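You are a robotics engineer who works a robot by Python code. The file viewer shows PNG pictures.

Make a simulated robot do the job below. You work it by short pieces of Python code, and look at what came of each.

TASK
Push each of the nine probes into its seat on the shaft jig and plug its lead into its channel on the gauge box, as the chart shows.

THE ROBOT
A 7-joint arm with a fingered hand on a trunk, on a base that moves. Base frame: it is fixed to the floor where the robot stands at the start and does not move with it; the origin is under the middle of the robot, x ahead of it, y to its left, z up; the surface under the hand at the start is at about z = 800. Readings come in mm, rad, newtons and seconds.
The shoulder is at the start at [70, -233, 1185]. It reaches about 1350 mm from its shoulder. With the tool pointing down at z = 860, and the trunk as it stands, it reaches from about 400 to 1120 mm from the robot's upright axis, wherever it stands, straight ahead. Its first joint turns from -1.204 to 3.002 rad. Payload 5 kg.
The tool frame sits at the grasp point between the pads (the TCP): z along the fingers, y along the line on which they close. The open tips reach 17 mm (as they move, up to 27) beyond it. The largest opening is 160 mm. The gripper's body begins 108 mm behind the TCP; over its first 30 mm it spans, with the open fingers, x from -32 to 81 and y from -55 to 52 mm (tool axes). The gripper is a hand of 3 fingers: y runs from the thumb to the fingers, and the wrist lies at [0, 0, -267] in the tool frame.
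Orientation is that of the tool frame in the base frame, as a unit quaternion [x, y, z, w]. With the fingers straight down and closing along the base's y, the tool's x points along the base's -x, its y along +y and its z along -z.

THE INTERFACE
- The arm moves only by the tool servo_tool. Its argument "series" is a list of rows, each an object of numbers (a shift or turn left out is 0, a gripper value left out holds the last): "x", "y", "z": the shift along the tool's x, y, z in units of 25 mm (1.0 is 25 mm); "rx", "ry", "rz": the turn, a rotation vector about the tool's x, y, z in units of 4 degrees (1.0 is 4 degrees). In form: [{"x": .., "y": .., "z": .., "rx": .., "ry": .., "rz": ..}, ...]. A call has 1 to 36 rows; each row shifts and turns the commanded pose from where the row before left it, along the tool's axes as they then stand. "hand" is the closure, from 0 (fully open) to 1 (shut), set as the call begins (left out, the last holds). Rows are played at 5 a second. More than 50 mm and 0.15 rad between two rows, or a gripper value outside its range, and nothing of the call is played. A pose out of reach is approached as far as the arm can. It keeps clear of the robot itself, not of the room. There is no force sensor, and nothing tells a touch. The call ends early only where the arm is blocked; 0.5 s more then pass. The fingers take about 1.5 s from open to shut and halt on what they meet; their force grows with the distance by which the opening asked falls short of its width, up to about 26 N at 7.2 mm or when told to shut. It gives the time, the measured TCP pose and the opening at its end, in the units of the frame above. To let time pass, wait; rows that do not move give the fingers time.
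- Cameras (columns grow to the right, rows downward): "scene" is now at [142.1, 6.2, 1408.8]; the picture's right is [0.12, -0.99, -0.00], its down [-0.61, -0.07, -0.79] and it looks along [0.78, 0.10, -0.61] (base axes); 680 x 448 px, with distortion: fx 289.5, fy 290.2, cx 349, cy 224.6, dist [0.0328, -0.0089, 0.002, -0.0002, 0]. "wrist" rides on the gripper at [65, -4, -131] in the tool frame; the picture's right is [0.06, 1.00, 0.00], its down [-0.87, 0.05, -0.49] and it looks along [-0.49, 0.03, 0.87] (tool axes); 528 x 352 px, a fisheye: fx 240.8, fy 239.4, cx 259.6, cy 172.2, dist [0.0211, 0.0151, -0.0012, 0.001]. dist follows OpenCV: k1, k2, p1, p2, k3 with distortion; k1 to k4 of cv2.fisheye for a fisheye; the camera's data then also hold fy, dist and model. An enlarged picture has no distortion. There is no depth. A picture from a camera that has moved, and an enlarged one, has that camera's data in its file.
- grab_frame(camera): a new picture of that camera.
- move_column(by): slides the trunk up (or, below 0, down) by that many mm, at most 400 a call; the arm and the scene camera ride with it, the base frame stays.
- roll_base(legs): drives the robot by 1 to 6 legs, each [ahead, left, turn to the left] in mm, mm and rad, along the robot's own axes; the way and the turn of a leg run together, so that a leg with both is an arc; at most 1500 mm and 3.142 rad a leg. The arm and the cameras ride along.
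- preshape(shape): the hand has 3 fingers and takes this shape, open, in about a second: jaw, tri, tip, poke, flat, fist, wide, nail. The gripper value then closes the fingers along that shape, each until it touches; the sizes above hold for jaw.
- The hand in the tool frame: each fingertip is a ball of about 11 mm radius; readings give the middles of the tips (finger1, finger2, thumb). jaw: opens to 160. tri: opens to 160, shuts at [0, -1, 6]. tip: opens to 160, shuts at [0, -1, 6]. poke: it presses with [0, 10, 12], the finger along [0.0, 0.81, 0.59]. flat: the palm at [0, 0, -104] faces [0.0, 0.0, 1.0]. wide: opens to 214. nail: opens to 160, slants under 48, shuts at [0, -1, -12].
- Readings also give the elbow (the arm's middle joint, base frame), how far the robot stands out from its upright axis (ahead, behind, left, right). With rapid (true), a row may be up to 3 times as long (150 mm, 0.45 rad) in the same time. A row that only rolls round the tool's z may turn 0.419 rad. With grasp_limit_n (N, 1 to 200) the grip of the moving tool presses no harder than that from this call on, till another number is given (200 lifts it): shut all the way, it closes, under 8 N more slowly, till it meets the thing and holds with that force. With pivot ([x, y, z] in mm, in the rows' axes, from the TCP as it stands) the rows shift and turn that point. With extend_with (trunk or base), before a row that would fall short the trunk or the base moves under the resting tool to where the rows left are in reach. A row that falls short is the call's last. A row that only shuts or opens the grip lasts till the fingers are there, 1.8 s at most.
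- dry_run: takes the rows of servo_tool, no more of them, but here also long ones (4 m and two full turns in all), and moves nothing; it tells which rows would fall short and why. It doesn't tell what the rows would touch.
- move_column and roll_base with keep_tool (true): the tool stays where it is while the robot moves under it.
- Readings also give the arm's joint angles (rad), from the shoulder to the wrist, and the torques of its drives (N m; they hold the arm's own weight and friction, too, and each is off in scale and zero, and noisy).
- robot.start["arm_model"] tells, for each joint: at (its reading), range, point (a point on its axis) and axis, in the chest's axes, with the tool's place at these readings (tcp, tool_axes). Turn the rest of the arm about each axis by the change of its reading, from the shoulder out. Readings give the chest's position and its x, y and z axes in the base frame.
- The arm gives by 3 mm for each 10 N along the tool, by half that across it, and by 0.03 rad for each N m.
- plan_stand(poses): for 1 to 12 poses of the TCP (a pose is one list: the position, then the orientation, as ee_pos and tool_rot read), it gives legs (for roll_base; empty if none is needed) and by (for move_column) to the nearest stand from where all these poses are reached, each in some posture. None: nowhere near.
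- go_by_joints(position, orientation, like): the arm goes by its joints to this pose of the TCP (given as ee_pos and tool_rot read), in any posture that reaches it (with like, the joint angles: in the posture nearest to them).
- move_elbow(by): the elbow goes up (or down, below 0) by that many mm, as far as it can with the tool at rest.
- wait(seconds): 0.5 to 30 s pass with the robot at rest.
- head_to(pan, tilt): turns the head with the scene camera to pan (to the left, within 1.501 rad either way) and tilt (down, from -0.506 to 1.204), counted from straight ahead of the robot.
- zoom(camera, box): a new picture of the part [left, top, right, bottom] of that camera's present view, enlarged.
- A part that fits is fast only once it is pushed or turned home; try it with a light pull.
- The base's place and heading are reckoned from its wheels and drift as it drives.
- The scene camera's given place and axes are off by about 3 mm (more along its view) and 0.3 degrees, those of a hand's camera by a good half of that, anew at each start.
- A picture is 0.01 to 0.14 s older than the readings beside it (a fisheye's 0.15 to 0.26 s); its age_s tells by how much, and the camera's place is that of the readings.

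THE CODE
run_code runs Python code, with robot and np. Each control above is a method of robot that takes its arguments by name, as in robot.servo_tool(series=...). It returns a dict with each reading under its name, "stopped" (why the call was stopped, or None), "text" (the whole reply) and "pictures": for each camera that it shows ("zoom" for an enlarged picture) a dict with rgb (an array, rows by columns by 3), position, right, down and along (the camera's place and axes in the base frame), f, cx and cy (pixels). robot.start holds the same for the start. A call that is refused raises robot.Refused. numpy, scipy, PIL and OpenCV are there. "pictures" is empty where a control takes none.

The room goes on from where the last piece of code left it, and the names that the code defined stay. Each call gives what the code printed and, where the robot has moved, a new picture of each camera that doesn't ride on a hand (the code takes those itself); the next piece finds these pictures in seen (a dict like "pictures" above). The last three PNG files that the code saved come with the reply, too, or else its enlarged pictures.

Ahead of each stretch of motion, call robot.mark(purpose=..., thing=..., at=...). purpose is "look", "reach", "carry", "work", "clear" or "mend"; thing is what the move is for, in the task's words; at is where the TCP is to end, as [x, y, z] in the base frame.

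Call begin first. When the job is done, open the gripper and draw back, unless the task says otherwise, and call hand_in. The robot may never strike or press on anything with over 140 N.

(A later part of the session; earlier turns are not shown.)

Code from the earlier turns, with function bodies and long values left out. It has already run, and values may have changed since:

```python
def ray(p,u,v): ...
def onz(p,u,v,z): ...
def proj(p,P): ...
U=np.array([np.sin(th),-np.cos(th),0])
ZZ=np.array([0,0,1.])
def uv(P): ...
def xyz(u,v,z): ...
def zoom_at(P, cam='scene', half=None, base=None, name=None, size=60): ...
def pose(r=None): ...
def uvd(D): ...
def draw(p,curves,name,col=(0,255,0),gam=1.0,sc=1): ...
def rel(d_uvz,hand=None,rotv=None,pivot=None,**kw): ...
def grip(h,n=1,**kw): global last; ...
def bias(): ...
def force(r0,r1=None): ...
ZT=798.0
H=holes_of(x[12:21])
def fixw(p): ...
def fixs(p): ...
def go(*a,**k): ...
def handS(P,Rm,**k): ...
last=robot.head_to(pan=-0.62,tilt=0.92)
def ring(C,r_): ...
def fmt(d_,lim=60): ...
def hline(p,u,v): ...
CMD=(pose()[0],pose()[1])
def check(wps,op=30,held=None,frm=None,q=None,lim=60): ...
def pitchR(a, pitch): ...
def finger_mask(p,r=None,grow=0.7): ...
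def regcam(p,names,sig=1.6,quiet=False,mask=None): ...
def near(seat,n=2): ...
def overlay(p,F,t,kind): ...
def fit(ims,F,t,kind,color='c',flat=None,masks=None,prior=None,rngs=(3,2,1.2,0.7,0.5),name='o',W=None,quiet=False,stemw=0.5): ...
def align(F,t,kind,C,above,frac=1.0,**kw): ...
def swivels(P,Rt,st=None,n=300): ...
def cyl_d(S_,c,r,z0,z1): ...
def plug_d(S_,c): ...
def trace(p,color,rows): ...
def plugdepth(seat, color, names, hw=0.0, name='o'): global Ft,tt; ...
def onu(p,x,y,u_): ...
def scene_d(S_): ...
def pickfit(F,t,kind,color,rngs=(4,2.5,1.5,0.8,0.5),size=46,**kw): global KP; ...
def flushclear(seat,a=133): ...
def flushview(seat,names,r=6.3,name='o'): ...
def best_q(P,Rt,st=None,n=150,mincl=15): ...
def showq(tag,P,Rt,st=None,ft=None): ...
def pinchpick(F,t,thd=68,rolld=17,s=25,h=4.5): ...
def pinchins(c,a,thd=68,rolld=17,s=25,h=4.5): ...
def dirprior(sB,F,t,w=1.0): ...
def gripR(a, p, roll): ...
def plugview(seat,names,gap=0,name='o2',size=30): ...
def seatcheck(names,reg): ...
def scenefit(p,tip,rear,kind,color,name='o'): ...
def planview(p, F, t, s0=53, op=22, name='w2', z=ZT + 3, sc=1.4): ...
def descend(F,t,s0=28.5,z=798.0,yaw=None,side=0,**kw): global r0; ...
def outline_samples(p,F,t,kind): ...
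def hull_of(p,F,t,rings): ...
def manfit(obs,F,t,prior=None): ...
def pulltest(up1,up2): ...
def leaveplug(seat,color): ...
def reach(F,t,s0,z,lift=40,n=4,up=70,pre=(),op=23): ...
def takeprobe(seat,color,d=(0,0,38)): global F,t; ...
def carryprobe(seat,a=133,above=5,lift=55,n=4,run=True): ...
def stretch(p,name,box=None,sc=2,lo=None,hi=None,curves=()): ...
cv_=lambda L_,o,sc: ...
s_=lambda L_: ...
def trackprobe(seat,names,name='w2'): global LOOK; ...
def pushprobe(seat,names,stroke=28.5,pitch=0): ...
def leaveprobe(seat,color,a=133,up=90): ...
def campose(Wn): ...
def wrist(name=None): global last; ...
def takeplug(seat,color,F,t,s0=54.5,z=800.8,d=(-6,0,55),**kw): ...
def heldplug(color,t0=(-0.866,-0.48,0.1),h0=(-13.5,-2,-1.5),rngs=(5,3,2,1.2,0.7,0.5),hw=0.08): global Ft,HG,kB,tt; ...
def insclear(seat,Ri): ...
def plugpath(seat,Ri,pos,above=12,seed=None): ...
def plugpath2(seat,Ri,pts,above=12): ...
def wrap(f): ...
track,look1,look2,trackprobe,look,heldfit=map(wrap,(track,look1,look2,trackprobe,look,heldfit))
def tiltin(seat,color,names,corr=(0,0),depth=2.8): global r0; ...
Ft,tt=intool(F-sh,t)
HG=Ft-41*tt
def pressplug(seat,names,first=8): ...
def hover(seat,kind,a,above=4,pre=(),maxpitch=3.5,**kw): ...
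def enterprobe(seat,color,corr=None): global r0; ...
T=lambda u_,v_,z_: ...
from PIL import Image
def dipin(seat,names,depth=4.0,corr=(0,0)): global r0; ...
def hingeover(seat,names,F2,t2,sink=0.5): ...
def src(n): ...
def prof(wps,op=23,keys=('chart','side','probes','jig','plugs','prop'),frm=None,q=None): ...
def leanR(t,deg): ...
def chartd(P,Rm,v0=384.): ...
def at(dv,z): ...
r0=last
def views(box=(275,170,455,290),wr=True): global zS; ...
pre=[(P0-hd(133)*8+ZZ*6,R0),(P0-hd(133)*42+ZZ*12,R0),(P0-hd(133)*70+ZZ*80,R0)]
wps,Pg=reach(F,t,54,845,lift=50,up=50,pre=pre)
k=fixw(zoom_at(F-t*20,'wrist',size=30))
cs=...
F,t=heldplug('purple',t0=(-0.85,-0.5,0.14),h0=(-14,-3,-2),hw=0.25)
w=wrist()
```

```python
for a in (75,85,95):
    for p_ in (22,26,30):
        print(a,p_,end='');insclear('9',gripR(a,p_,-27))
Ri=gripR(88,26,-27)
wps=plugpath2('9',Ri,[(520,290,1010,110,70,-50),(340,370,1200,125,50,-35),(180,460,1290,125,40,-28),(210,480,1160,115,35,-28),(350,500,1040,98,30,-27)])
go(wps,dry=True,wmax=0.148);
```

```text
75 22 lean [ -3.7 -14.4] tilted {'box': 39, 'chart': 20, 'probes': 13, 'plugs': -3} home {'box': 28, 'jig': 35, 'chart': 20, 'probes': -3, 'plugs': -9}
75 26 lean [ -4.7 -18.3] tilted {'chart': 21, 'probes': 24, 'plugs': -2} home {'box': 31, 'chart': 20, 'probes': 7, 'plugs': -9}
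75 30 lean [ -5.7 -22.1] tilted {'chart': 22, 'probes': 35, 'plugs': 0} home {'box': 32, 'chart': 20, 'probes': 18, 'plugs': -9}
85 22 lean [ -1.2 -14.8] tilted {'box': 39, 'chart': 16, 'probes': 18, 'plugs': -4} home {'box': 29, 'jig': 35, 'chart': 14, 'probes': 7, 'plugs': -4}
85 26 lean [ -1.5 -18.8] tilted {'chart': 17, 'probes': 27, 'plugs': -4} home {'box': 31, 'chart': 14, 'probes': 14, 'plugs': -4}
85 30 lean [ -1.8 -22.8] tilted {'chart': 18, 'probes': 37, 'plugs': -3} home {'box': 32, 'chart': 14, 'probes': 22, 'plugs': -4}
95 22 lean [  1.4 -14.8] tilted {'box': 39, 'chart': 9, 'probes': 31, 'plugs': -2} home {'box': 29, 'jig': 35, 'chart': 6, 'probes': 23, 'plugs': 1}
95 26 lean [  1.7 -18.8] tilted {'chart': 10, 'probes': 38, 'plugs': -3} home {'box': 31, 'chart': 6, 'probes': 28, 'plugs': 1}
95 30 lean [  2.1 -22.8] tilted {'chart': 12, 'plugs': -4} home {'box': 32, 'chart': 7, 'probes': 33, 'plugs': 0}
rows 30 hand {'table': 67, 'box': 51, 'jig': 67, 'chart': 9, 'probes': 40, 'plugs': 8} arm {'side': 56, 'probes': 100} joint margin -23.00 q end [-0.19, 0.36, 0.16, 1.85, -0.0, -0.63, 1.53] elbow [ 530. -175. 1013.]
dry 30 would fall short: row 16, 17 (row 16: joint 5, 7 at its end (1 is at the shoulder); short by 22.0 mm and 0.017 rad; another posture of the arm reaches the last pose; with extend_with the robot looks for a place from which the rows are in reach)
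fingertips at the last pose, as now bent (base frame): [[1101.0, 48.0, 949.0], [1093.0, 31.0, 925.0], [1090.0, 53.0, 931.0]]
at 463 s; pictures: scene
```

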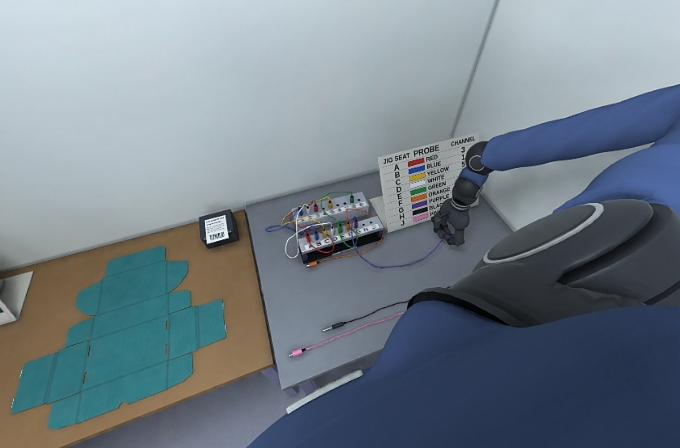

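```python
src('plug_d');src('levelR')
def insd(seat,Ri):
    t_=Ri@tt;ft=last['fingertips']
    Pa=H[seat]-ZZ*2-Ri@(Ft+tt*11);Pb=H[seat]+ZZ*38-Ri@HG
    ds=[scene_d(handS(P,Ri,ft=ft)) for P in (Pa,(Pa+Pb)/2+ZZ*4,Pb)]
    return np.degrees(np.arccos(-t_[2])),{k:min(d[k] for d in ds) for k in ds[0]}
res=[]
for a in range(40,116,5):
    for p_ in (14,18,22,26,30,34):
        for ro in (-30,-24,-18,-12,-6):
            l,d=insd('9',gripR(a,p_,ro))
            if l<26: res.append((min(d['plugs'],d['chart']-4,d['probes']-6,d['box'],d['jig']-4),a,p_,ro,round(l),fmt(d,30)))
res.sort(key=lambda r:-r[0])
for r in res[:25]: print(round(r[0],1),r[1:])
```

```text
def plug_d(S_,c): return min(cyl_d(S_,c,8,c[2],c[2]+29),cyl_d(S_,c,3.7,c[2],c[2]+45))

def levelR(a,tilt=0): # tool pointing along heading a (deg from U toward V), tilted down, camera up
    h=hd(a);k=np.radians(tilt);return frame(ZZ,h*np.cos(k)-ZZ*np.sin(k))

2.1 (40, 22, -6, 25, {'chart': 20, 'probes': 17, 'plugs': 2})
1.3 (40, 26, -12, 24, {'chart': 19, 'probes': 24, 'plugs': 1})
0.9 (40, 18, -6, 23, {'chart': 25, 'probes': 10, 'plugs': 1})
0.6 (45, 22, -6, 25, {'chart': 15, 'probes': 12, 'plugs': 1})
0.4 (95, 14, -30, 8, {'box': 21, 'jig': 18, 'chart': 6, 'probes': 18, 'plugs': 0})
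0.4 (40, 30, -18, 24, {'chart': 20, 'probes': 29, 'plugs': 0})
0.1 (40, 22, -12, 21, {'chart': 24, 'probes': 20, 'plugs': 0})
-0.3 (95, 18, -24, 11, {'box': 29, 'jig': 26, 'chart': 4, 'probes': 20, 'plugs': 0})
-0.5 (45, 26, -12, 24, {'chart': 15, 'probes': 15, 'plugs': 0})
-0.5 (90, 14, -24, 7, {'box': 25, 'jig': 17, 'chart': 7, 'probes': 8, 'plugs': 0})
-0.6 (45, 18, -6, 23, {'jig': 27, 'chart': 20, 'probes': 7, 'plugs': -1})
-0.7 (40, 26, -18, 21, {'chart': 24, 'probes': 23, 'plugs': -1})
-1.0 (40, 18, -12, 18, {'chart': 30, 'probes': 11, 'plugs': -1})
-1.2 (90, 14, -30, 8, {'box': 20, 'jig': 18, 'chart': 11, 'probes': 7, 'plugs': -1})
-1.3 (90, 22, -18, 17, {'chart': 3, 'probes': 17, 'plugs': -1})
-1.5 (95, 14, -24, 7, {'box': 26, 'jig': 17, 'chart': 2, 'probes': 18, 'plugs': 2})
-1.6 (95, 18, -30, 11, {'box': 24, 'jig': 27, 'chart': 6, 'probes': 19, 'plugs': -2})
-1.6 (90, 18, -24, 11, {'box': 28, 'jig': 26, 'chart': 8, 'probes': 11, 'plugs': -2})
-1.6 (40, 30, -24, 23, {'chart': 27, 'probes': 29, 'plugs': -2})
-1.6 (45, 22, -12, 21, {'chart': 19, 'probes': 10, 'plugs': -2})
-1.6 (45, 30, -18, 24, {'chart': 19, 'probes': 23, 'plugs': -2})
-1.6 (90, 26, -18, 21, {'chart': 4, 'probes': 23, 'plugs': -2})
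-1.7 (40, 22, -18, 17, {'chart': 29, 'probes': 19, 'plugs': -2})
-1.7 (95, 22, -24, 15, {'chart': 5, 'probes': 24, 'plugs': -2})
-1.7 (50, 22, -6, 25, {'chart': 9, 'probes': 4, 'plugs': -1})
at 463 s; pictures: none, as the robot has not moved
```

```python
def who(seat,Ri,keys=('plugs','chart','probes')):
    ft=last['fingertips'];Pa=H[seat]-ZZ*2-Ri@(Ft+tt*11);Pb=H[seat]+ZZ*38-Ri@HG
    for nm,P in (('tilted',Pa),('home',Pb)):
        S_=handS(P,Ri,ft=ft);ds=[scene_d(S_[i:i+1]) for i in range(len(S_))]
        for k in keys:
            i=int(np.argmin([d[k] for d in ds]));print(' ',nm,k,round(ds[i][k],1),'tool',(Ri.T@(S_[i,:3]-P)).round(),'r',S_[i,3].round(1),'at',uv(S_[i,:3]).round())
who('9',gripR(95,14,-28))
res=[]
for a in range(90,112,2):
    for p_ in (6,9,12,15,18,22):
        for ro in (-42,-38,-34,-30,-26,-22):
            l,d=insd('9',gripR(a,p_,ro))
            if l<22: res.append((min(d['plugs'],d['chart']-3,d['probes']-6,d['box']-5,d['jig']-6),a,p_,ro,round(l),fmt(d,30)))
res.sort(key=lambda r:-r[0])
for r in res[:15]: print(round(r[0],1),r[1:])
z=robot.zoom(camera='scene',box=[345,145,425,240])['pictures']['zoom'];zc=fixs(z)
cs=[proj(zc,np.array([xyz(513,388.5+152*s,798+263*s) for s in np.linspace(0,1,8)]))]
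draw(zc,cs,'w2',gam=0.8,sc=1.8)
```

```text
tilted plugs 0.9 tool [ -0. -30. -20.] r 11.9 at [416. 535. 910.]
  tilted chart 6.9 tool [-15.  45. -84.] r 12.6 at [494. 484. 947.]
  tilted probes 20.0 tool [  -0.  -21. -135.] r 34.0 at [433. 425. 943.]
  home plugs 2.2 tool [ -0. -19. -17.] r 11.7 at [426. 533. 903.]
  home chart 5.5 tool [-15.  45. -84.] r 12.6 at [496. 478. 936.]
  home probes 17.8 tool [  -0.  -21. -135.] r 34.0 at [435. 419. 931.]
2.0 (96, 12, -30, 6, {'box': 19, 'jig': 13, 'chart': 5, 'probes': 18, 'plugs': 2})
1.9 (94, 12, -26, 5, {'box': 23, 'jig': 12, 'chart': 5, 'probes': 15, 'plugs': 2})
1.7 (98, 12, -34, 9, {'box': 17, 'jig': 14, 'chart': 5, 'probes': 18, 'plugs': 2})
1.5 (100, 12, -42, 16, {'box': 11, 'jig': 11, 'chart': 6, 'probes': 15, 'plugs': 2})
1.5 (98, 9, -34, 7, {'box': 14, 'jig': 8, 'chart': 4, 'probes': 17, 'plugs': 4})
1.4 (98, 12, -38, 12, {'box': 14, 'jig': 13, 'chart': 6, 'probes': 14, 'plugs': 1})
1.4 (96, 12, -34, 9, {'box': 16, 'jig': 14, 'chart': 7, 'probes': 14, 'plugs': 1})
1.3 (100, 12, -38, 12, {'box': 14, 'jig': 13, 'chart': 4, 'probes': 19, 'plugs': 2})
1.2 (94, 9, -34, 7, {'box': 13, 'jig': 7, 'chart': 9, 'probes': 9, 'plugs': 2})
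1.2 (96, 9, -34, 7, {'box': 14, 'jig': 7, 'chart': 6, 'probes': 13, 'plugs': 3})
1.2 (94, 12, -30, 6, {'box': 19, 'jig': 13, 'chart': 7, 'probes': 14, 'plugs': 1})
0.9 (92, 12, -26, 5, {'box': 22, 'jig': 12, 'chart': 7, 'probes': 11, 'plugs': 1})
0.7 (98, 15, -30, 8, {'box': 22, 'jig': 20, 'chart': 4, 'probes': 24, 'plugs': 1})
0.7 (98, 12, -42, 16, {'box': 11, 'jig': 11, 'chart': 8, 'probes': 11, 'plugs': 1})
0.7 (102, 12, -42, 16, {'box': 11, 'jig': 11, 'chart': 4, 'probes': 19, 'plugs': 2})
at 463 s; pictures: w2.png
```

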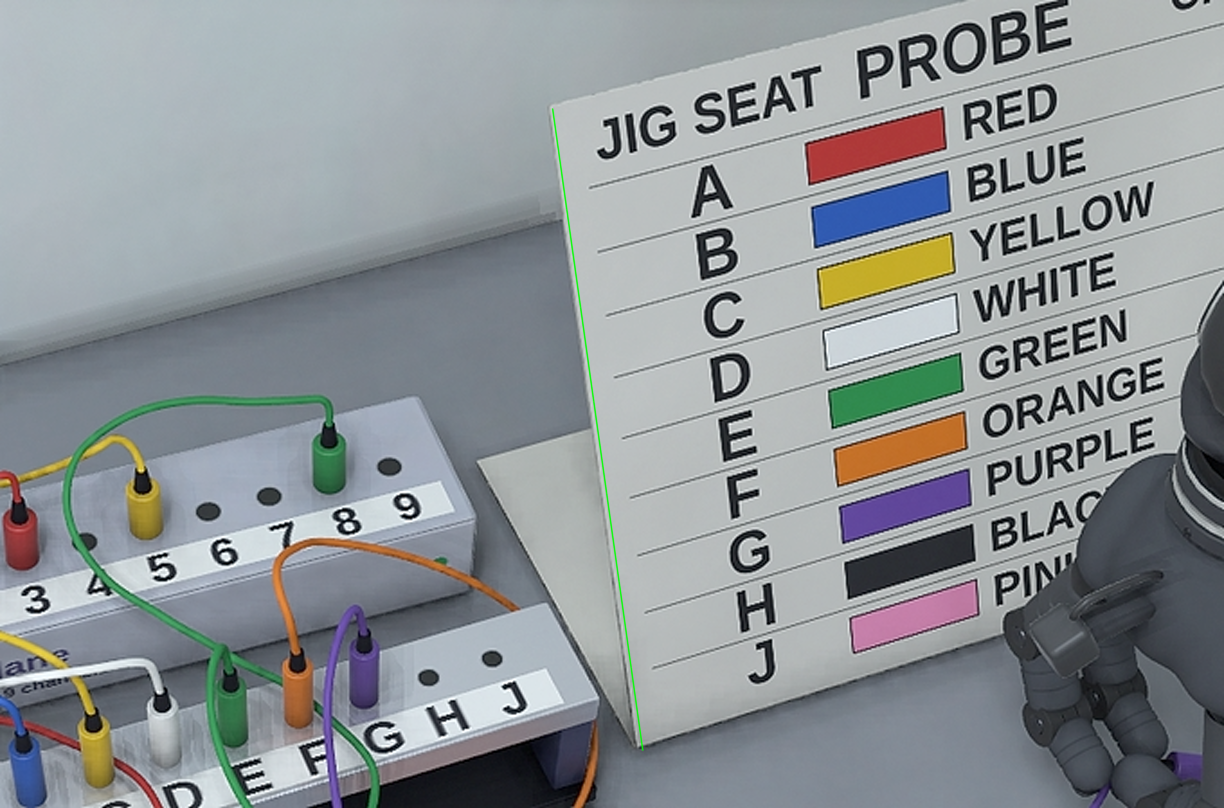

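```python
Ri=gripR(94,14,-29)
def tryp(seat,Ri,pts):
    wps=plugpath2(seat,Ri,pts);go(wps,dry=True,wmax=0.148);return wps
wps=tryp('9',Ri,[(520,290,1010,110,65,-55),(350,380,1190,130,35,-35),(190,460,1280,140,15,-28),(220,480,1160,130,15,-28),(360,500,1040,105,15,-28)])
prof(wps,op=2)
```

```text
rows 29 hand {'table': 67, 'box': 45, 'jig': 42, 'chart': 5, 'probes': 23, 'plugs': 9} arm {'side': 54, 'jig': 90, 'probes': 98} joint margin 0.11 q end [0.31, 1.13, -1.25, 1.77, 0.88, -0.53, 2.12] elbow [ 769.   49. 1280.]
dry 29 every row is in reach
fingertips at the last pose, as now bent (base frame): [[1082.0, 48.0, 951.0], [1081.0, 31.0, 926.0], [1075.0, 52.0, 931.0]]
[663. 268. 865.] {} arm {'side': 64} [ 853.    1. 1510.] [ 0.4  1.6 -1.2  1.9 -0.8 -0.2  2. ]
[636. 272. 892.] {} arm {'side': 61} [ 857.   -9. 1533.] [ 0.4  1.6 -1.2  2.  -0.7 -0.2  2.1]
[608. 277. 921.] {} arm {'side': 58} [ 859.  -19. 1554.] [ 0.4  1.7 -1.2  2.  -0.7 -0.3  2.2]
[578. 281. 951.] {} arm {'side': 57} [ 861.  -28. 1573.] [ 0.5  1.7 -1.2  2.1 -0.6 -0.3  2.2]
[549. 286. 981.] {} arm {'side': 56} [ 862.  -36. 1588.] [ 0.5  1.7 -1.2  2.2 -0.5 -0.4  2.3]
[ 520.  292. 1011.] {} arm {'side': 55} [ 862.  -42. 1598.] [ 0.5  1.8 -1.2  2.3 -0.4 -0.4  2.4]
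[ 492.  305. 1040.] {} arm {'side': 55} [ 862.  -48. 1606.] [ 0.5  1.8 -1.2  2.3 -0.4 -0.4  2.4]
[ 466.  318. 1067.] {} arm {'side': 55} [ 863.  -52. 1611.] [ 0.5  1.8 -1.2  2.3 -0.3 -0.4  2.4]
[ 439.  333. 1096.] {} arm {'side': 55} [ 863.  -55. 1613.] [ 0.5  1.8 -1.2  2.4 -0.2 -0.4  2.4]
[ 412.  347. 1124.] {} arm {'side': 54} [ 863.  -56. 1611.] [ 0.6  1.8 -1.2  2.4 -0.2 -0.3  2.4]
[ 385.  362. 1153.] {} arm {'side': 54} [ 864.  -54. 1606.] [ 0.6  1.8 -1.2  2.4 -0.1 -0.3  2.4]
[ 357.  376. 1181.] {} arm {'side': 54} [ 864.  -49. 1596.] [ 0.6  1.8 -1.2  2.4 -0.1 -0.3  2.4]
[ 327.  391. 1203.] {} arm {'side': 55} [ 863.  -36. 1578.] [ 0.6  1.7 -1.1  2.4 -0.1 -0.3  2.4]
[ 294.  408. 1222.] {} arm {'side': 58} [ 859.  -18. 1553.] [ 0.6  1.6 -1.1  2.4 -0.  -0.3  2.4]
[ 260.  425. 1241.] {} arm {'side': 64} [ 853.    3. 1527.] [ 0.7  1.6 -1.1  2.4 -0.  -0.3  2.4]
[ 226.  442. 1260.] {} arm {'side': 73} [ 844.   25. 1498.] [ 0.7  1.5 -1.1  2.3  0.  -0.3  2.4]
[ 200.  457. 1270.] {} arm {'side': 83} [ 834.   45. 1472.] [ 0.7  1.5 -1.1  2.3  0.  -0.3  2.4]
[ 199.  466. 1244.] {} arm {'side': 90} [ 828.   53. 1452.] [ 0.6  1.4 -1.1  2.3  0.1 -0.3  2.3]
[ 209.  473. 1204.] {} arm {'side': 95} [ 823.   56. 1432.] [ 0.6  1.4 -1.1  2.3  0.2 -0.3  2.2]
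[ 223.  479. 1165.] {} arm {} [ 817.   58. 1412.] [ 0.5  1.4 -1.2  2.2  0.3 -0.4  2.2]
[ 249.  484. 1135.] {} arm {} [ 816.   53. 1400.] [ 0.5  1.3 -1.2  2.2  0.4 -0.4  2.1]
[ 280.  489. 1109.] {} arm {} [ 816.   49. 1389.] [ 0.4  1.3 -1.2  2.2  0.5 -0.4  2.1]
[ 311.  493. 1082.] {} arm {} [ 813.   45. 1376.] [ 0.4  1.3 -1.2  2.1  0.7 -0.5  2.1]
[ 343.  498. 1054.] {} arm {} [ 809.   42. 1359.] [ 0.3  1.3 -1.2  2.1  0.8 -0.5  2.1]
[ 373.  510. 1028.] {'chart': 73, 'probes': 77} arm {} [ 803.   42. 1343.] [ 0.3  1.3 -1.2  2.   0.8 -0.5  2.1]
[ 400.  531. 1003.] {'chart': 38, 'probes': 64} arm {} [ 795.   44. 1327.] [ 0.3  1.2 -1.2  1.9  0.8 -0.6  2.1]
[425. 550. 979.] {'chart': 10, 'probes': 51, 'plugs': 57} arm {} [ 786.   47. 1310.] [ 0.3  1.2 -1.2  1.9  0.9 -0.6  2.1]
[438. 560. 947.] {'chart': 4, 'probes': 31, 'jig': 57, 'plugs': 22, 'prop': 78} arm {} [ 775.   49. 1290.] [ 0.3  1.1 -1.2  1.8  0.9 -0.6  2.1]
[439. 560. 932.] {'chart': 6, 'probes': 22, 'jig': 42, 'plugs': 8, 'prop': 77} arm {'jig': 89, 'probes': 98} [ 769.   49. 1280.] [ 0.3  1.1 -1.2  1.8  0.9 -0.5  2.1]
at 463 s; pictures: scene
```

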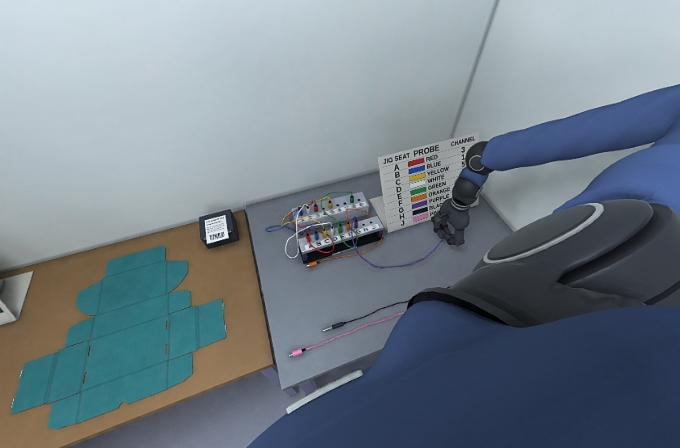

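```python
P1=wps[-1][0]
w2=wps[:-2]+[(P1+ZZ*45-U*22,Ri),(P1+ZZ*18-U*12,Ri)]
go(w2,hold=2,wmax=0.148);print(last['fingertips'])
F,t,_=look1('9','purple',['6','7','4'])
w=views()
```

```text
t 469.2 rows 31 tcp [428.5 560.6 951.4] err [1.6 0.4 0.9] rot err deg [0.2 0.1 0.3] open 0.0 q [0.358, 1.15, -1.286, 1.815, 0.892, -0.571, 2.098] chest z 1534.1
[[15.3, 4.0, -12.2], [-15.3, 5.8, -10.8], [-0.3, -10.0, -12.8]]
  reg ['4'] shift [ 2.5  2.1 -0.3] max res 0.1
fit F [435.4 551.6 900.8] t [-0.043, -0.161, -0.986] yaw -104.9 n [116] ball [0] rms 0.12
in tool: F [-46.7 -22.1   1.2] t [-0.845, -0.528, 0.084] roll -32.0 tilt 4.8 dist [('13.3', 's 67.3'), ('11.0', 's 42.3'), ('17.6', 's 46.7')]
tip-hole [-12.5   2.9  32.8] lean [-2.5 -9.2] hinge off [-0.2  2.1  2.6] hinge [-12.1  -0.4  -2.3]
at 469 s; pictures: scene, o.png, z.png, w.png
```

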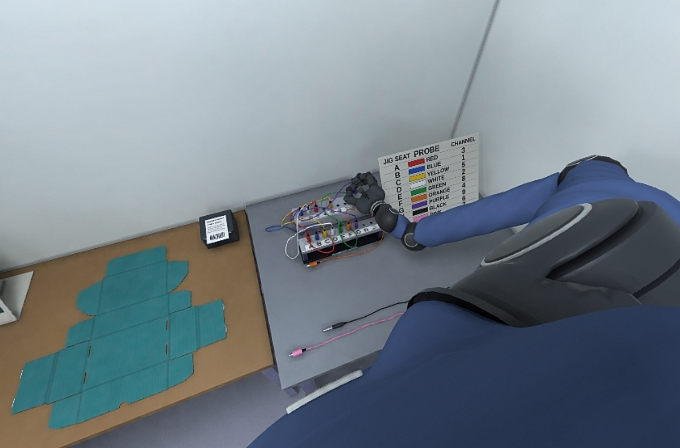

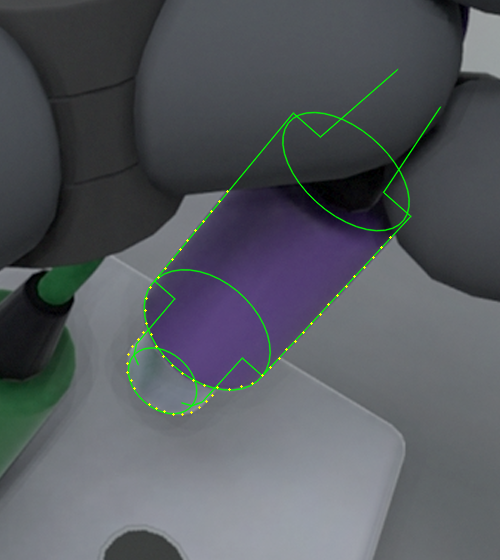

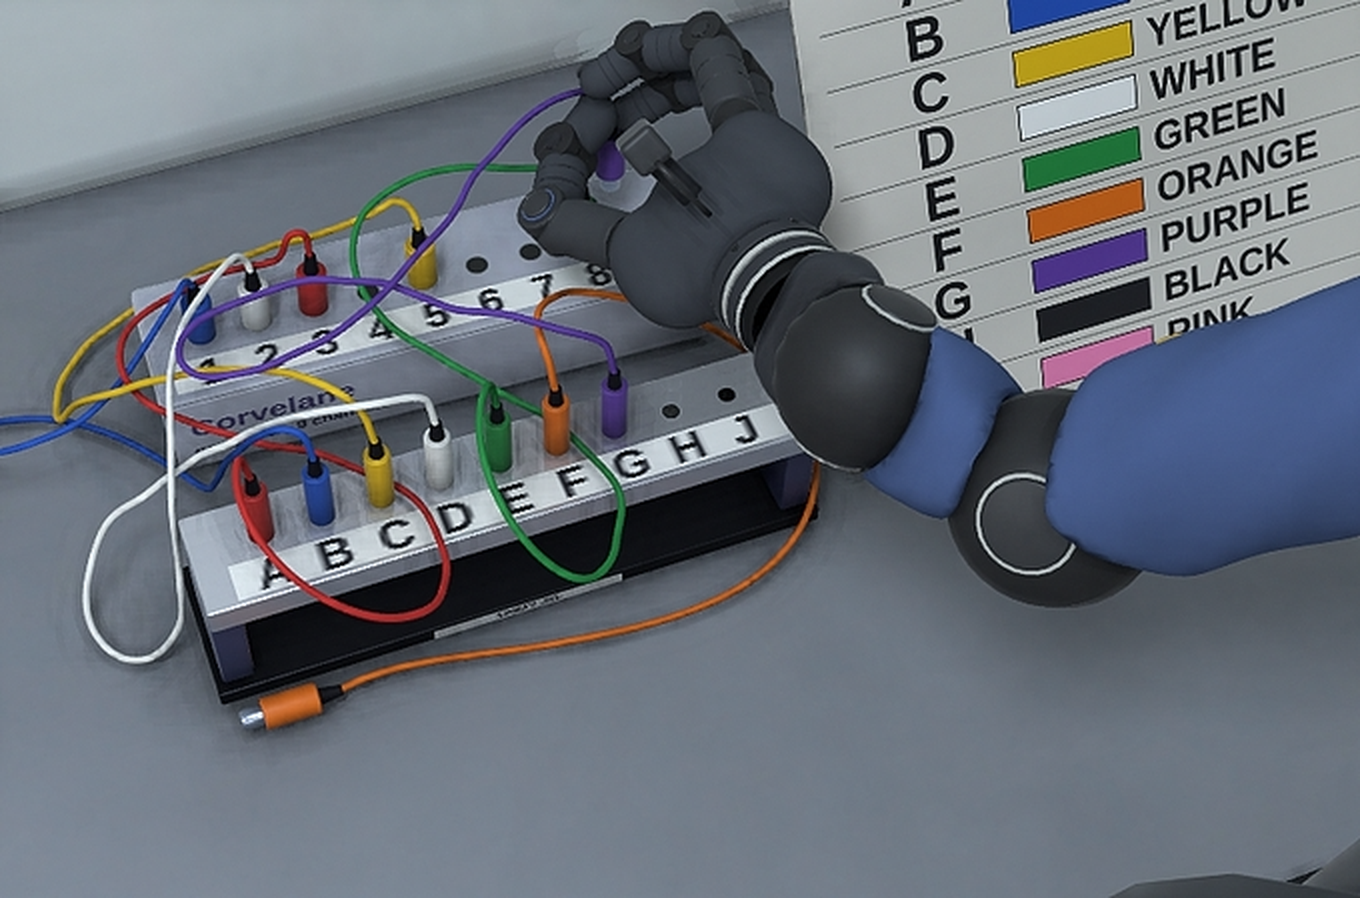

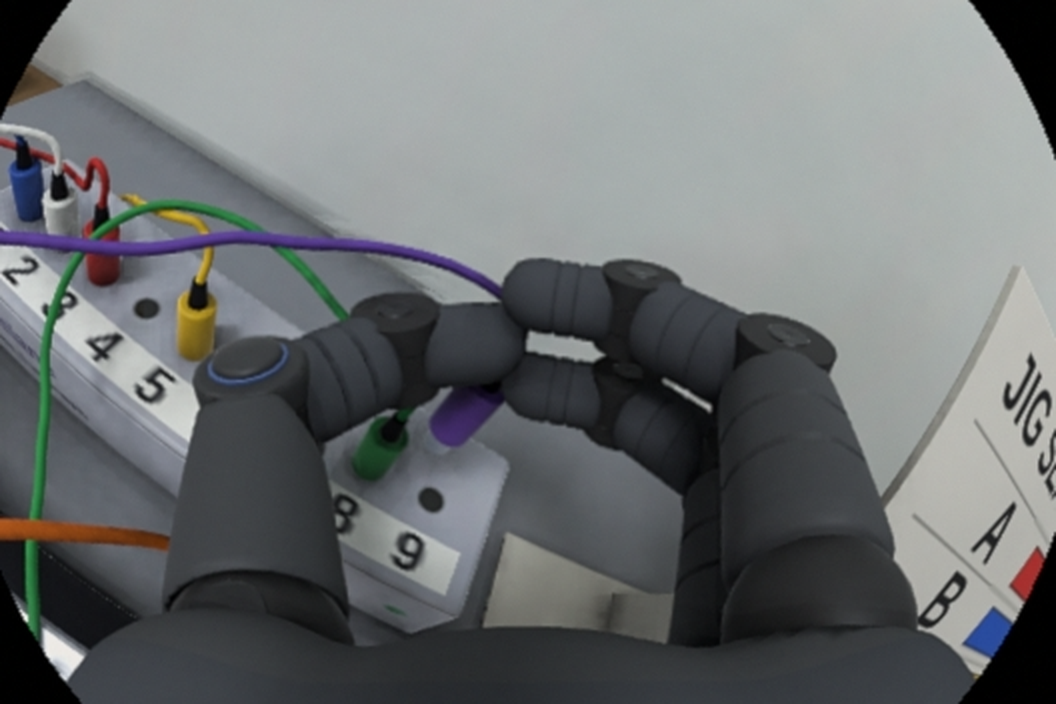

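```python
ww=fixw(w)
# chart's top-left corner from both cameras
o1,d1=ray(ww,1019/2,267/2);o2,d2=ray(zc,552/1.8,104/1.8)
A_=np.array([d1,-d2]).T;s_=np.linalg.lstsq(A_,o2-o1,rcond=None)[0];print(uv(o1+d1*s_[0]),uv(o2+d2*s_[1]))
print(uv(onz(zc,638/1.8,745/1.8,ZT)))
HG=Ft-41*tt
F,t,_=look1('9','purple',['9','4'])
HG=Ft-41*tt
for a,p_,ro in [(94,14,-29),(94,12,-31),(96,12,-33),(92,12,-30)]:
    l,d=insd('9',gripR(a,p_,ro));print(a,p_,ro,round(l),fmt(d,30))
who('9',CMD[1])
```

```text
[ 511.6  538.  1065.3] [ 511.6  538.  1065.3]
[512.4 391.5 798. ]
  reg ['9', '4'] shift [ 1.2  3.4 -2.2] max res 1.6
fit F [434.  552.6 899.3] t [-0.04, -0.165, -0.986] yaw -103.8 n [113] ball [0] rms 0.10
in tool: F [-46.3 -22.    0.8] t [-0.846, -0.527, 0.081] roll -31.9 tilt 4.6 dist [('13.0', 's 66.9'), ('10.9', 's 41.8'), ('17.3', 's 46.4')]
tip-hole [-13.8   3.8  31.2] lean [-2.3 -9.4] hinge off [-0.2 -0.2  0.4] hinge [-11.6  -0.4  -2.5]
94 14 -29 10 {'box': 19, 'jig': 15, 'chart': 6, 'probes': 15, 'plugs': -4}
94 12 -31 7 {'box': 15, 'jig': 10, 'chart': 7, 'probes': 14, 'plugs': -3}
96 12 -33 7 {'box': 14, 'jig': 11, 'chart': 6, 'probes': 18, 'plugs': -2}
92 12 -30 8 {'box': 16, 'jig': 10, 'chart': 8, 'probes': 9, 'plugs': -3}
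  tilted plugs -3.7 tool [ -0. -31. -18.] r 11.9 at [418. 537. 905.]
  tilted chart 5.5 tool [-15.  45. -84.] r 12.6 at [496. 484. 944.]
  tilted probes 20.7 tool [  -0.  -21. -135.] r 34.0 at [435. 426. 939.]
  home plugs 2.0 tool [ -0. -20. -15.] r 11.7 at [425. 533. 899.]
  home chart 6.9 tool [-15.  45. -84.] r 12.6 at [494. 475. 933.]
  home probes 15.1 tool [  -0.  -21. -135.] r 34.0 at [433. 417. 927.]
at 469 s; pictures: o.png
```

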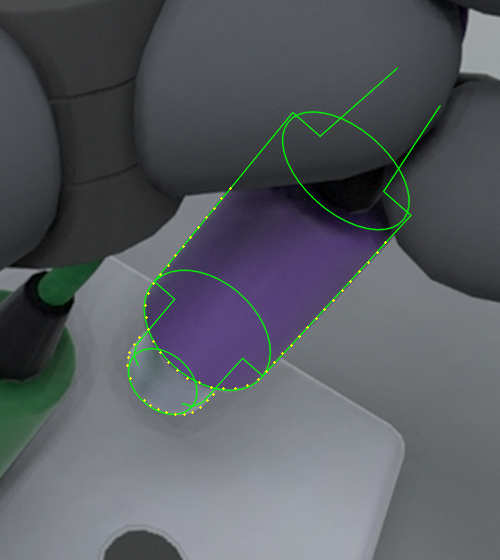

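```python
robot.mark(purpose='work',thing='push purple plug into channel 9',at=[float(x) for x in H['9']+ZZ*45])
Ri=gripR(95,12,-32);P,Rm=pose();sh=LOOK[2];b=bias()
P1=H['9']+ZZ*5-Ri@(Ft+tt*11)-sh*np.array([1,1,0.5])-b
print(uv(P1),uvd(b));check([(P1+ZZ*14-U*2,Ri),(P1,Ri)],op=2,lim=40)
go([(P1+ZZ*14-U*2,Ri),(P1,Ri)],vmax=8,hold=2);print(last['fingertips'])
F,t,_=look1('9','purple',['4','9'])
w=views()
```

```text
[437.4 553.9 923.3] [1.9 0.3 0.9]
rows 3 hand {'box': 32, 'jig': 29, 'chart': 7, 'probes': 16, 'plugs': 3} arm {'jig': 79, 'probes': 98} joint margin 0.52 q end [0.33, 1.11, -1.31, 1.73, 0.94, -0.49, 2.06] elbow [ 763.   54. 1275.]
t 470.9 rows 8 tcp [440.7 553.6 923.9] err [ 3.3 -0.3  0.6] rot err deg [ 0.3  0.1 -0.2] open 0.0 q [0.326, 1.121, -1.299, 1.744, 0.946, -0.492, 2.053] chest z 1534.0
[[15.3, 4.0, -12.2], [-15.3, 5.8, -10.8], [-0.3, -10.0, -12.8]]
  reg ['4', '9'] shift [-0.7  3.1 -0.8] max res 0.7
fit F [446.6 548.6 871.9] t [0.015, -0.124, -0.992] yaw -82.9 n [112] ball [0] rms 0.10
in tool: F [-45.9 -21.8   0.4] t [-0.848, -0.524, 0.082] roll -31.7 tilt 4.7 dist [('12.5', 's 66.4'), ('10.8', 's 41.3'), ('16.9', 's 45.9')]
tip-hole [-0.6  0.3  3.8] lean [ 0.9 -7.1] hinge off [-0.2 -0.3  0.5] hinge [-11.1  -0.3  -2.9]
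at 471 s; pictures: scene, o.png, z.png, w.png
```

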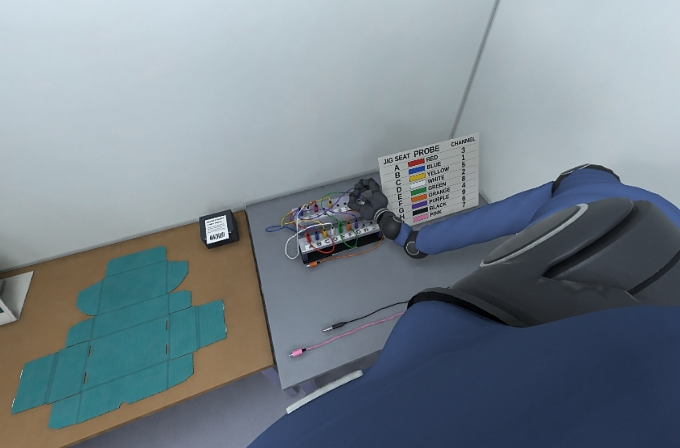

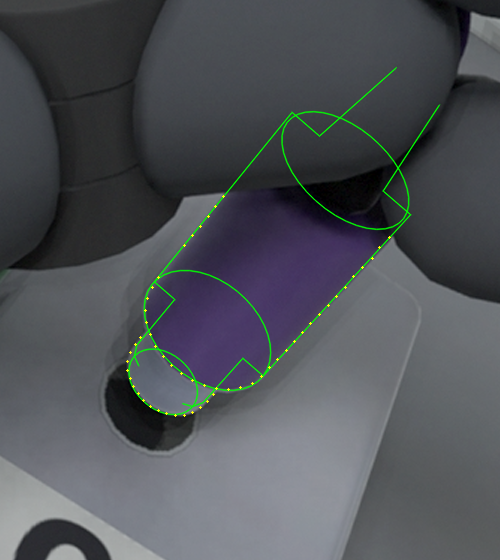

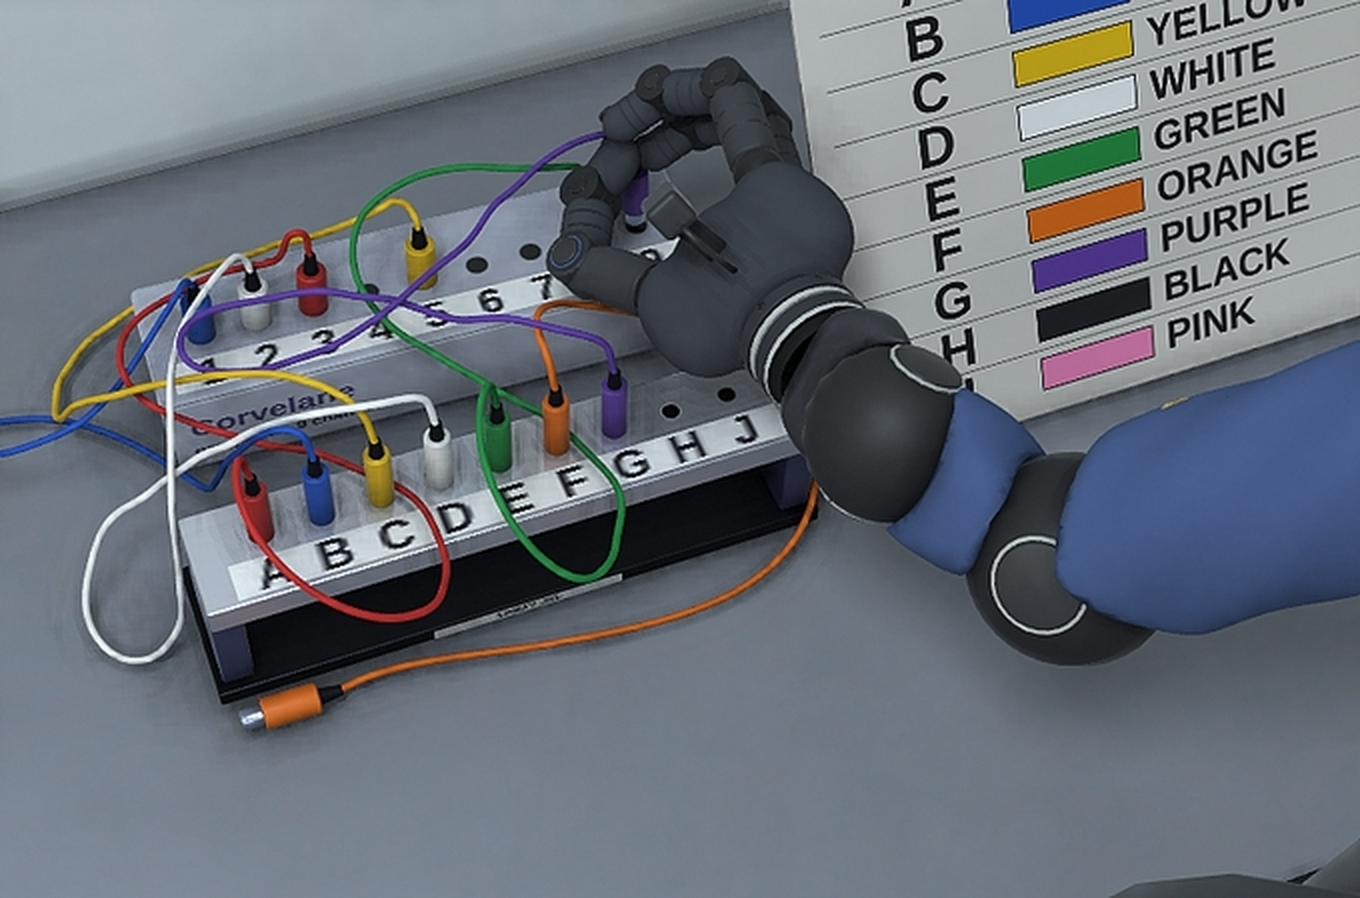

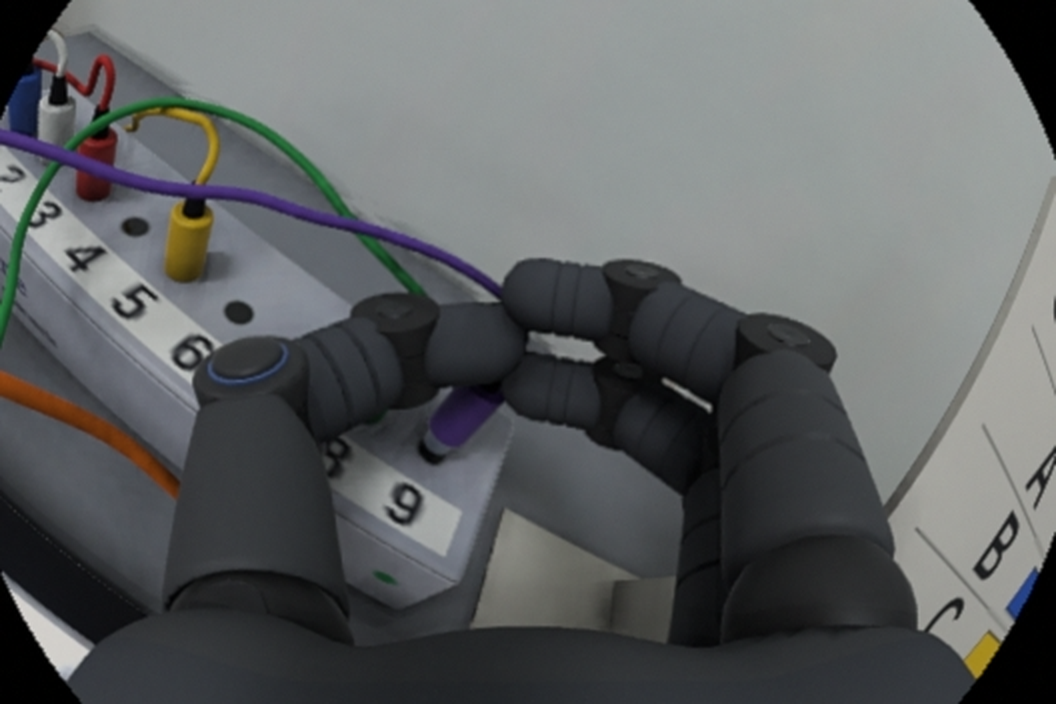

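```python
def scenelook(seat,names,F,t,name='w2',size=26,kind='plug'):
    sw=fixs(zoom_at(H[seat],'scene',size=150));sw=regcam(sw,names,mask=finger_mask(sw,grow=4))
    s=fixs(zoom_at(H[seat]+ZZ*12,'scene',size=size));s['position']=s['position']+sw.get('shift',0)
    draw(s,overlay(s,F,t,kind)+[proj(s,ring(H[seat],5.8 if kind=='plug' else 4.7))],name,gam=0.6,sc=1.4);return s
s=scenelook('9',['6','7','H','J'],F,t)
```

```text
reg ['6', '7'] shift [0.1 0.2 0.1] max res 0.2
at 471 s; pictures: w2.png
```

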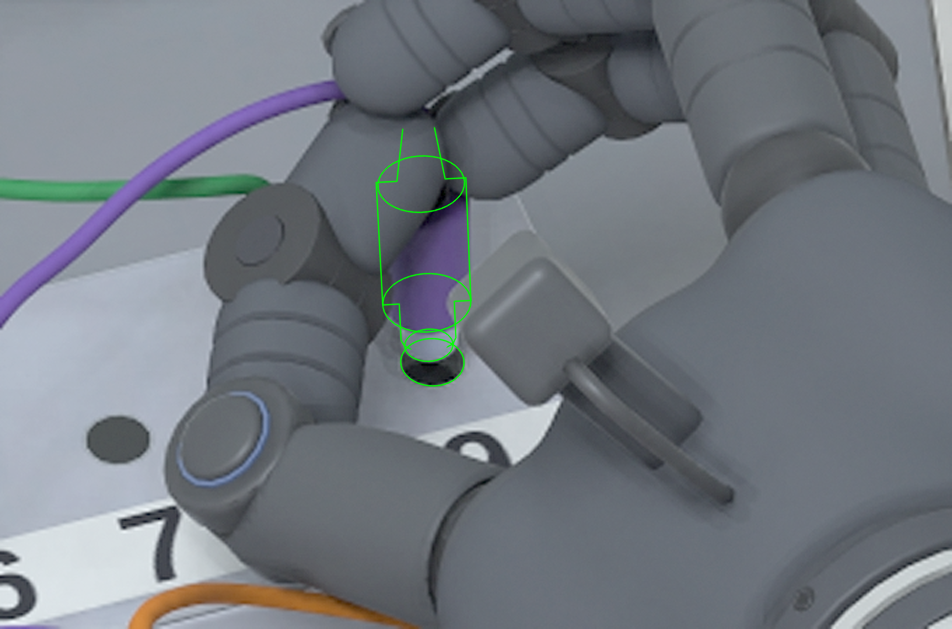

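```python
F2,t2,_=dipin('9',['4','6'],depth=4.2)
s=scenelook('9',['6','7','H','J'],F2,t2)
```

```text
t 472.0 rows 5 tcp [440.3 552.9 915. ] err [ 2.2 -0.7 -0.4] rot err deg [ 0.3  0.1 -0.2] open 0.0 q [0.321, 1.11, -1.299, 1.728, 0.946, -0.483, 2.056] chest z 1534.1
[-0.4 -0.7  2.4]
  reg ['4', '6'] shift [-0.9  2.6 -1.2] max res 0.3
tip-hole [ 0.2  0.4 -3.6] lean [ 0.8 -7.1] hinge-hole [-0.5  6.9 48. ]
  reg ['6', '7'] shift [0.1 0.1 0.3] max res 0.2
at 472 s; pictures: scene, o.png, w2.png
```

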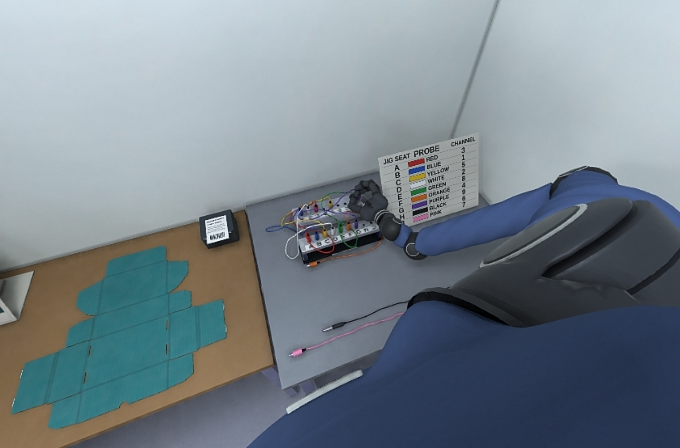

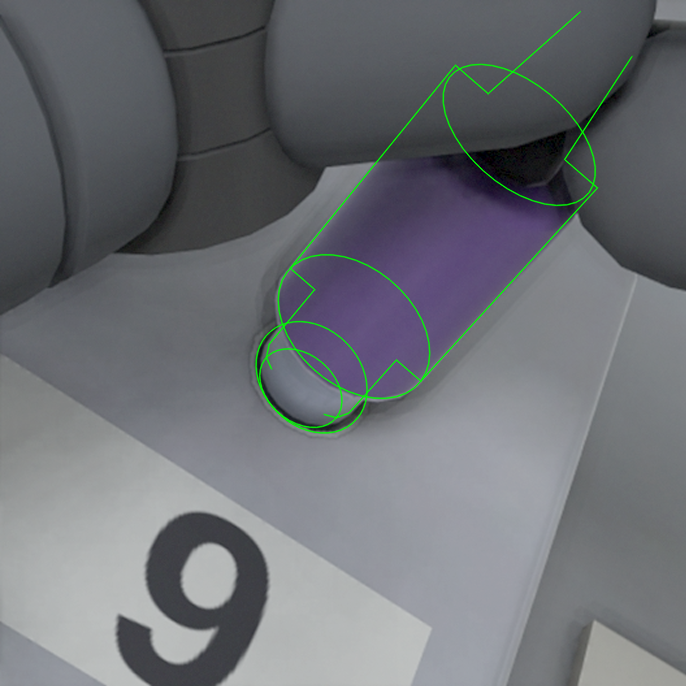

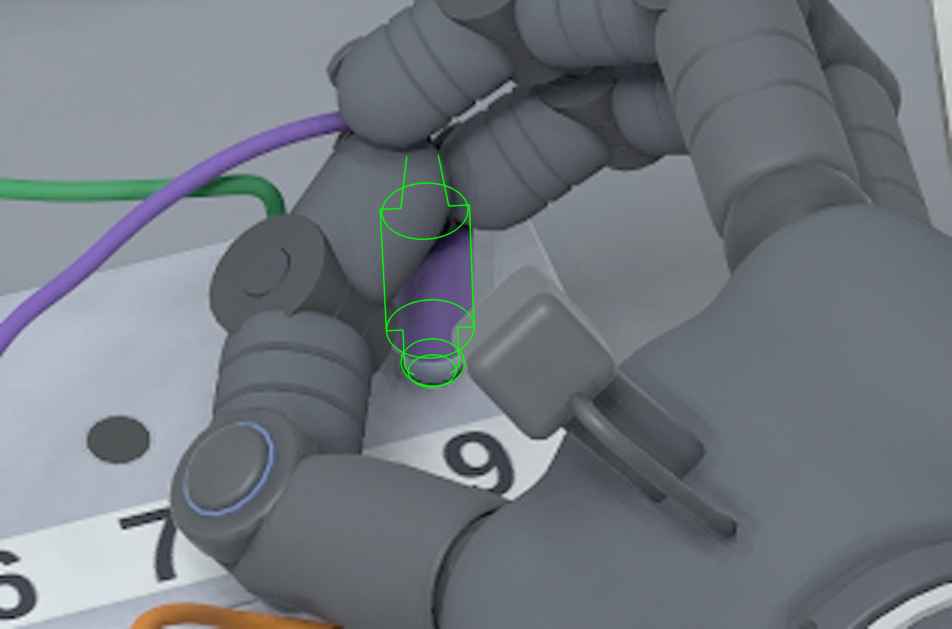

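```python
D=-(F2-41*t2-H['9'])*np.array([1,1,0]);P0,R0=CMD
go([(P0+D*0.55-ZZ*1.0,R0),(P0+D-ZZ*4,R0)],vmax=4,hold=1);f=force(r0);print(f,last['fingertips'])
if f[2]<12 and np.hypot(*f[:2])<9:
    rel([0,0,-7],vmax=3,hold=0);f=force(r0);print(f,last['fingertips'])
plugview('9',['4','6'])
P,Rm=pose();print(fmt(scene_d(handS(P,Rm,ft=last['fingertips'])),30))
```

```text
t 473.1 rows 5 tcp [440.5 547.6 912.8] err [1.9 0.8 1.4] rot err deg [ 0.3  0.1 -0.2] open 0.0 q [0.311, 1.108, -1.299, 1.728, 0.96, -0.48, 2.051] chest z 1534.6
[-0.2  1.3  4.6] [[15.0, 4.7, -12.0], [-15.1, 6.3, -10.5], [-0.3, -10.0, -12.8]]
t 474.3 rows 4 tcp [442.3 547.6 908.2] err [3.7 0.9 3.8] rot err deg [ 0.1 -0.1 -0.4] open 0.0 q [0.323, 1.103, -1.321, 1.712, 0.969, -0.476, 2.056] chest z 1534.7
[1.8 1.3 9.6] [[15.0, 4.7, -12.0], [-14.7, 8.7, -11.4], [0.8, -8.7, -13.4]]
  reg ['6'] shift [1.6 0.9 0.1] max res 0.1
{'box': 19, 'jig': 12, 'chart': 6, 'probes': 15, 'plugs': 6}
at 474 s; pictures: scene, o2.png
```

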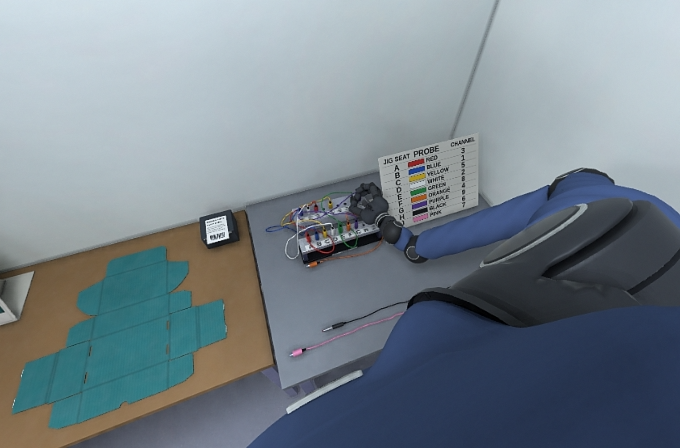

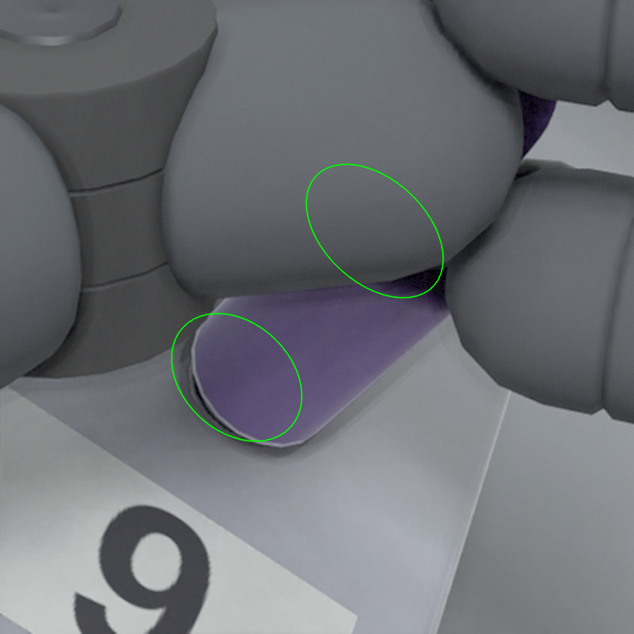

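```python
rel([-1,0,-6],vmax=3,hold=0);f=force(r0);print(f,last['fingertips'])
if f[2]<17:
    rel([0,0,-float(np.clip((21-f[2])/1.9,2.5,5))],vmax=3,hold=0);f=force(r0);print(f,last['fingertips'])
plugview('9',['4','6'])
P,Rm=pose();print(fmt(scene_d(handS(P,Rm,ft=last['fingertips'])),30))
s=scenelook('9',['6','7','H','J'],H['9'],-ZZ)
```

```text
t 475.6 rows 4 tcp [441.4 547.7 902.6] err [3.8 1.  4.2] rot err deg [-0.1 -0.3  0.1] open 0.0 q [0.323, 1.096, -1.321, 1.698, 0.965, -0.466, 2.054] chest z 1535.7
[ 2.5  1.2 14.6] [[15.0, 4.7, -12.0], [-14.7, 8.7, -11.4], [-0.4, -8.0, -13.6]]
t 476.5 rows 3 tcp [441.4 548.  902.4] err [3.8 1.3 7.4] rot err deg [-0.2 -0.4  0.1] open 0.0 q [0.321, 1.094, -1.319, 1.696, 0.965, -0.464, 2.054] chest z 1535.2
[ 2.9  3.  19.4] [[15.0, 3.7, -12.1], [-14.7, 8.7, -11.4], [-0.4, -8.0, -13.6]]
  reg ['4', '6'] shift [ 0.8  3.2 -2.2] max res 0.3
{'box': 13, 'jig': 8, 'chart': 6, 'probes': 15, 'plugs': 3}
  reg ['6', '7'] shift [0.  0.1 0. ] max res 0.3
at 477 s; pictures: scene, o2.png, w2.png
```

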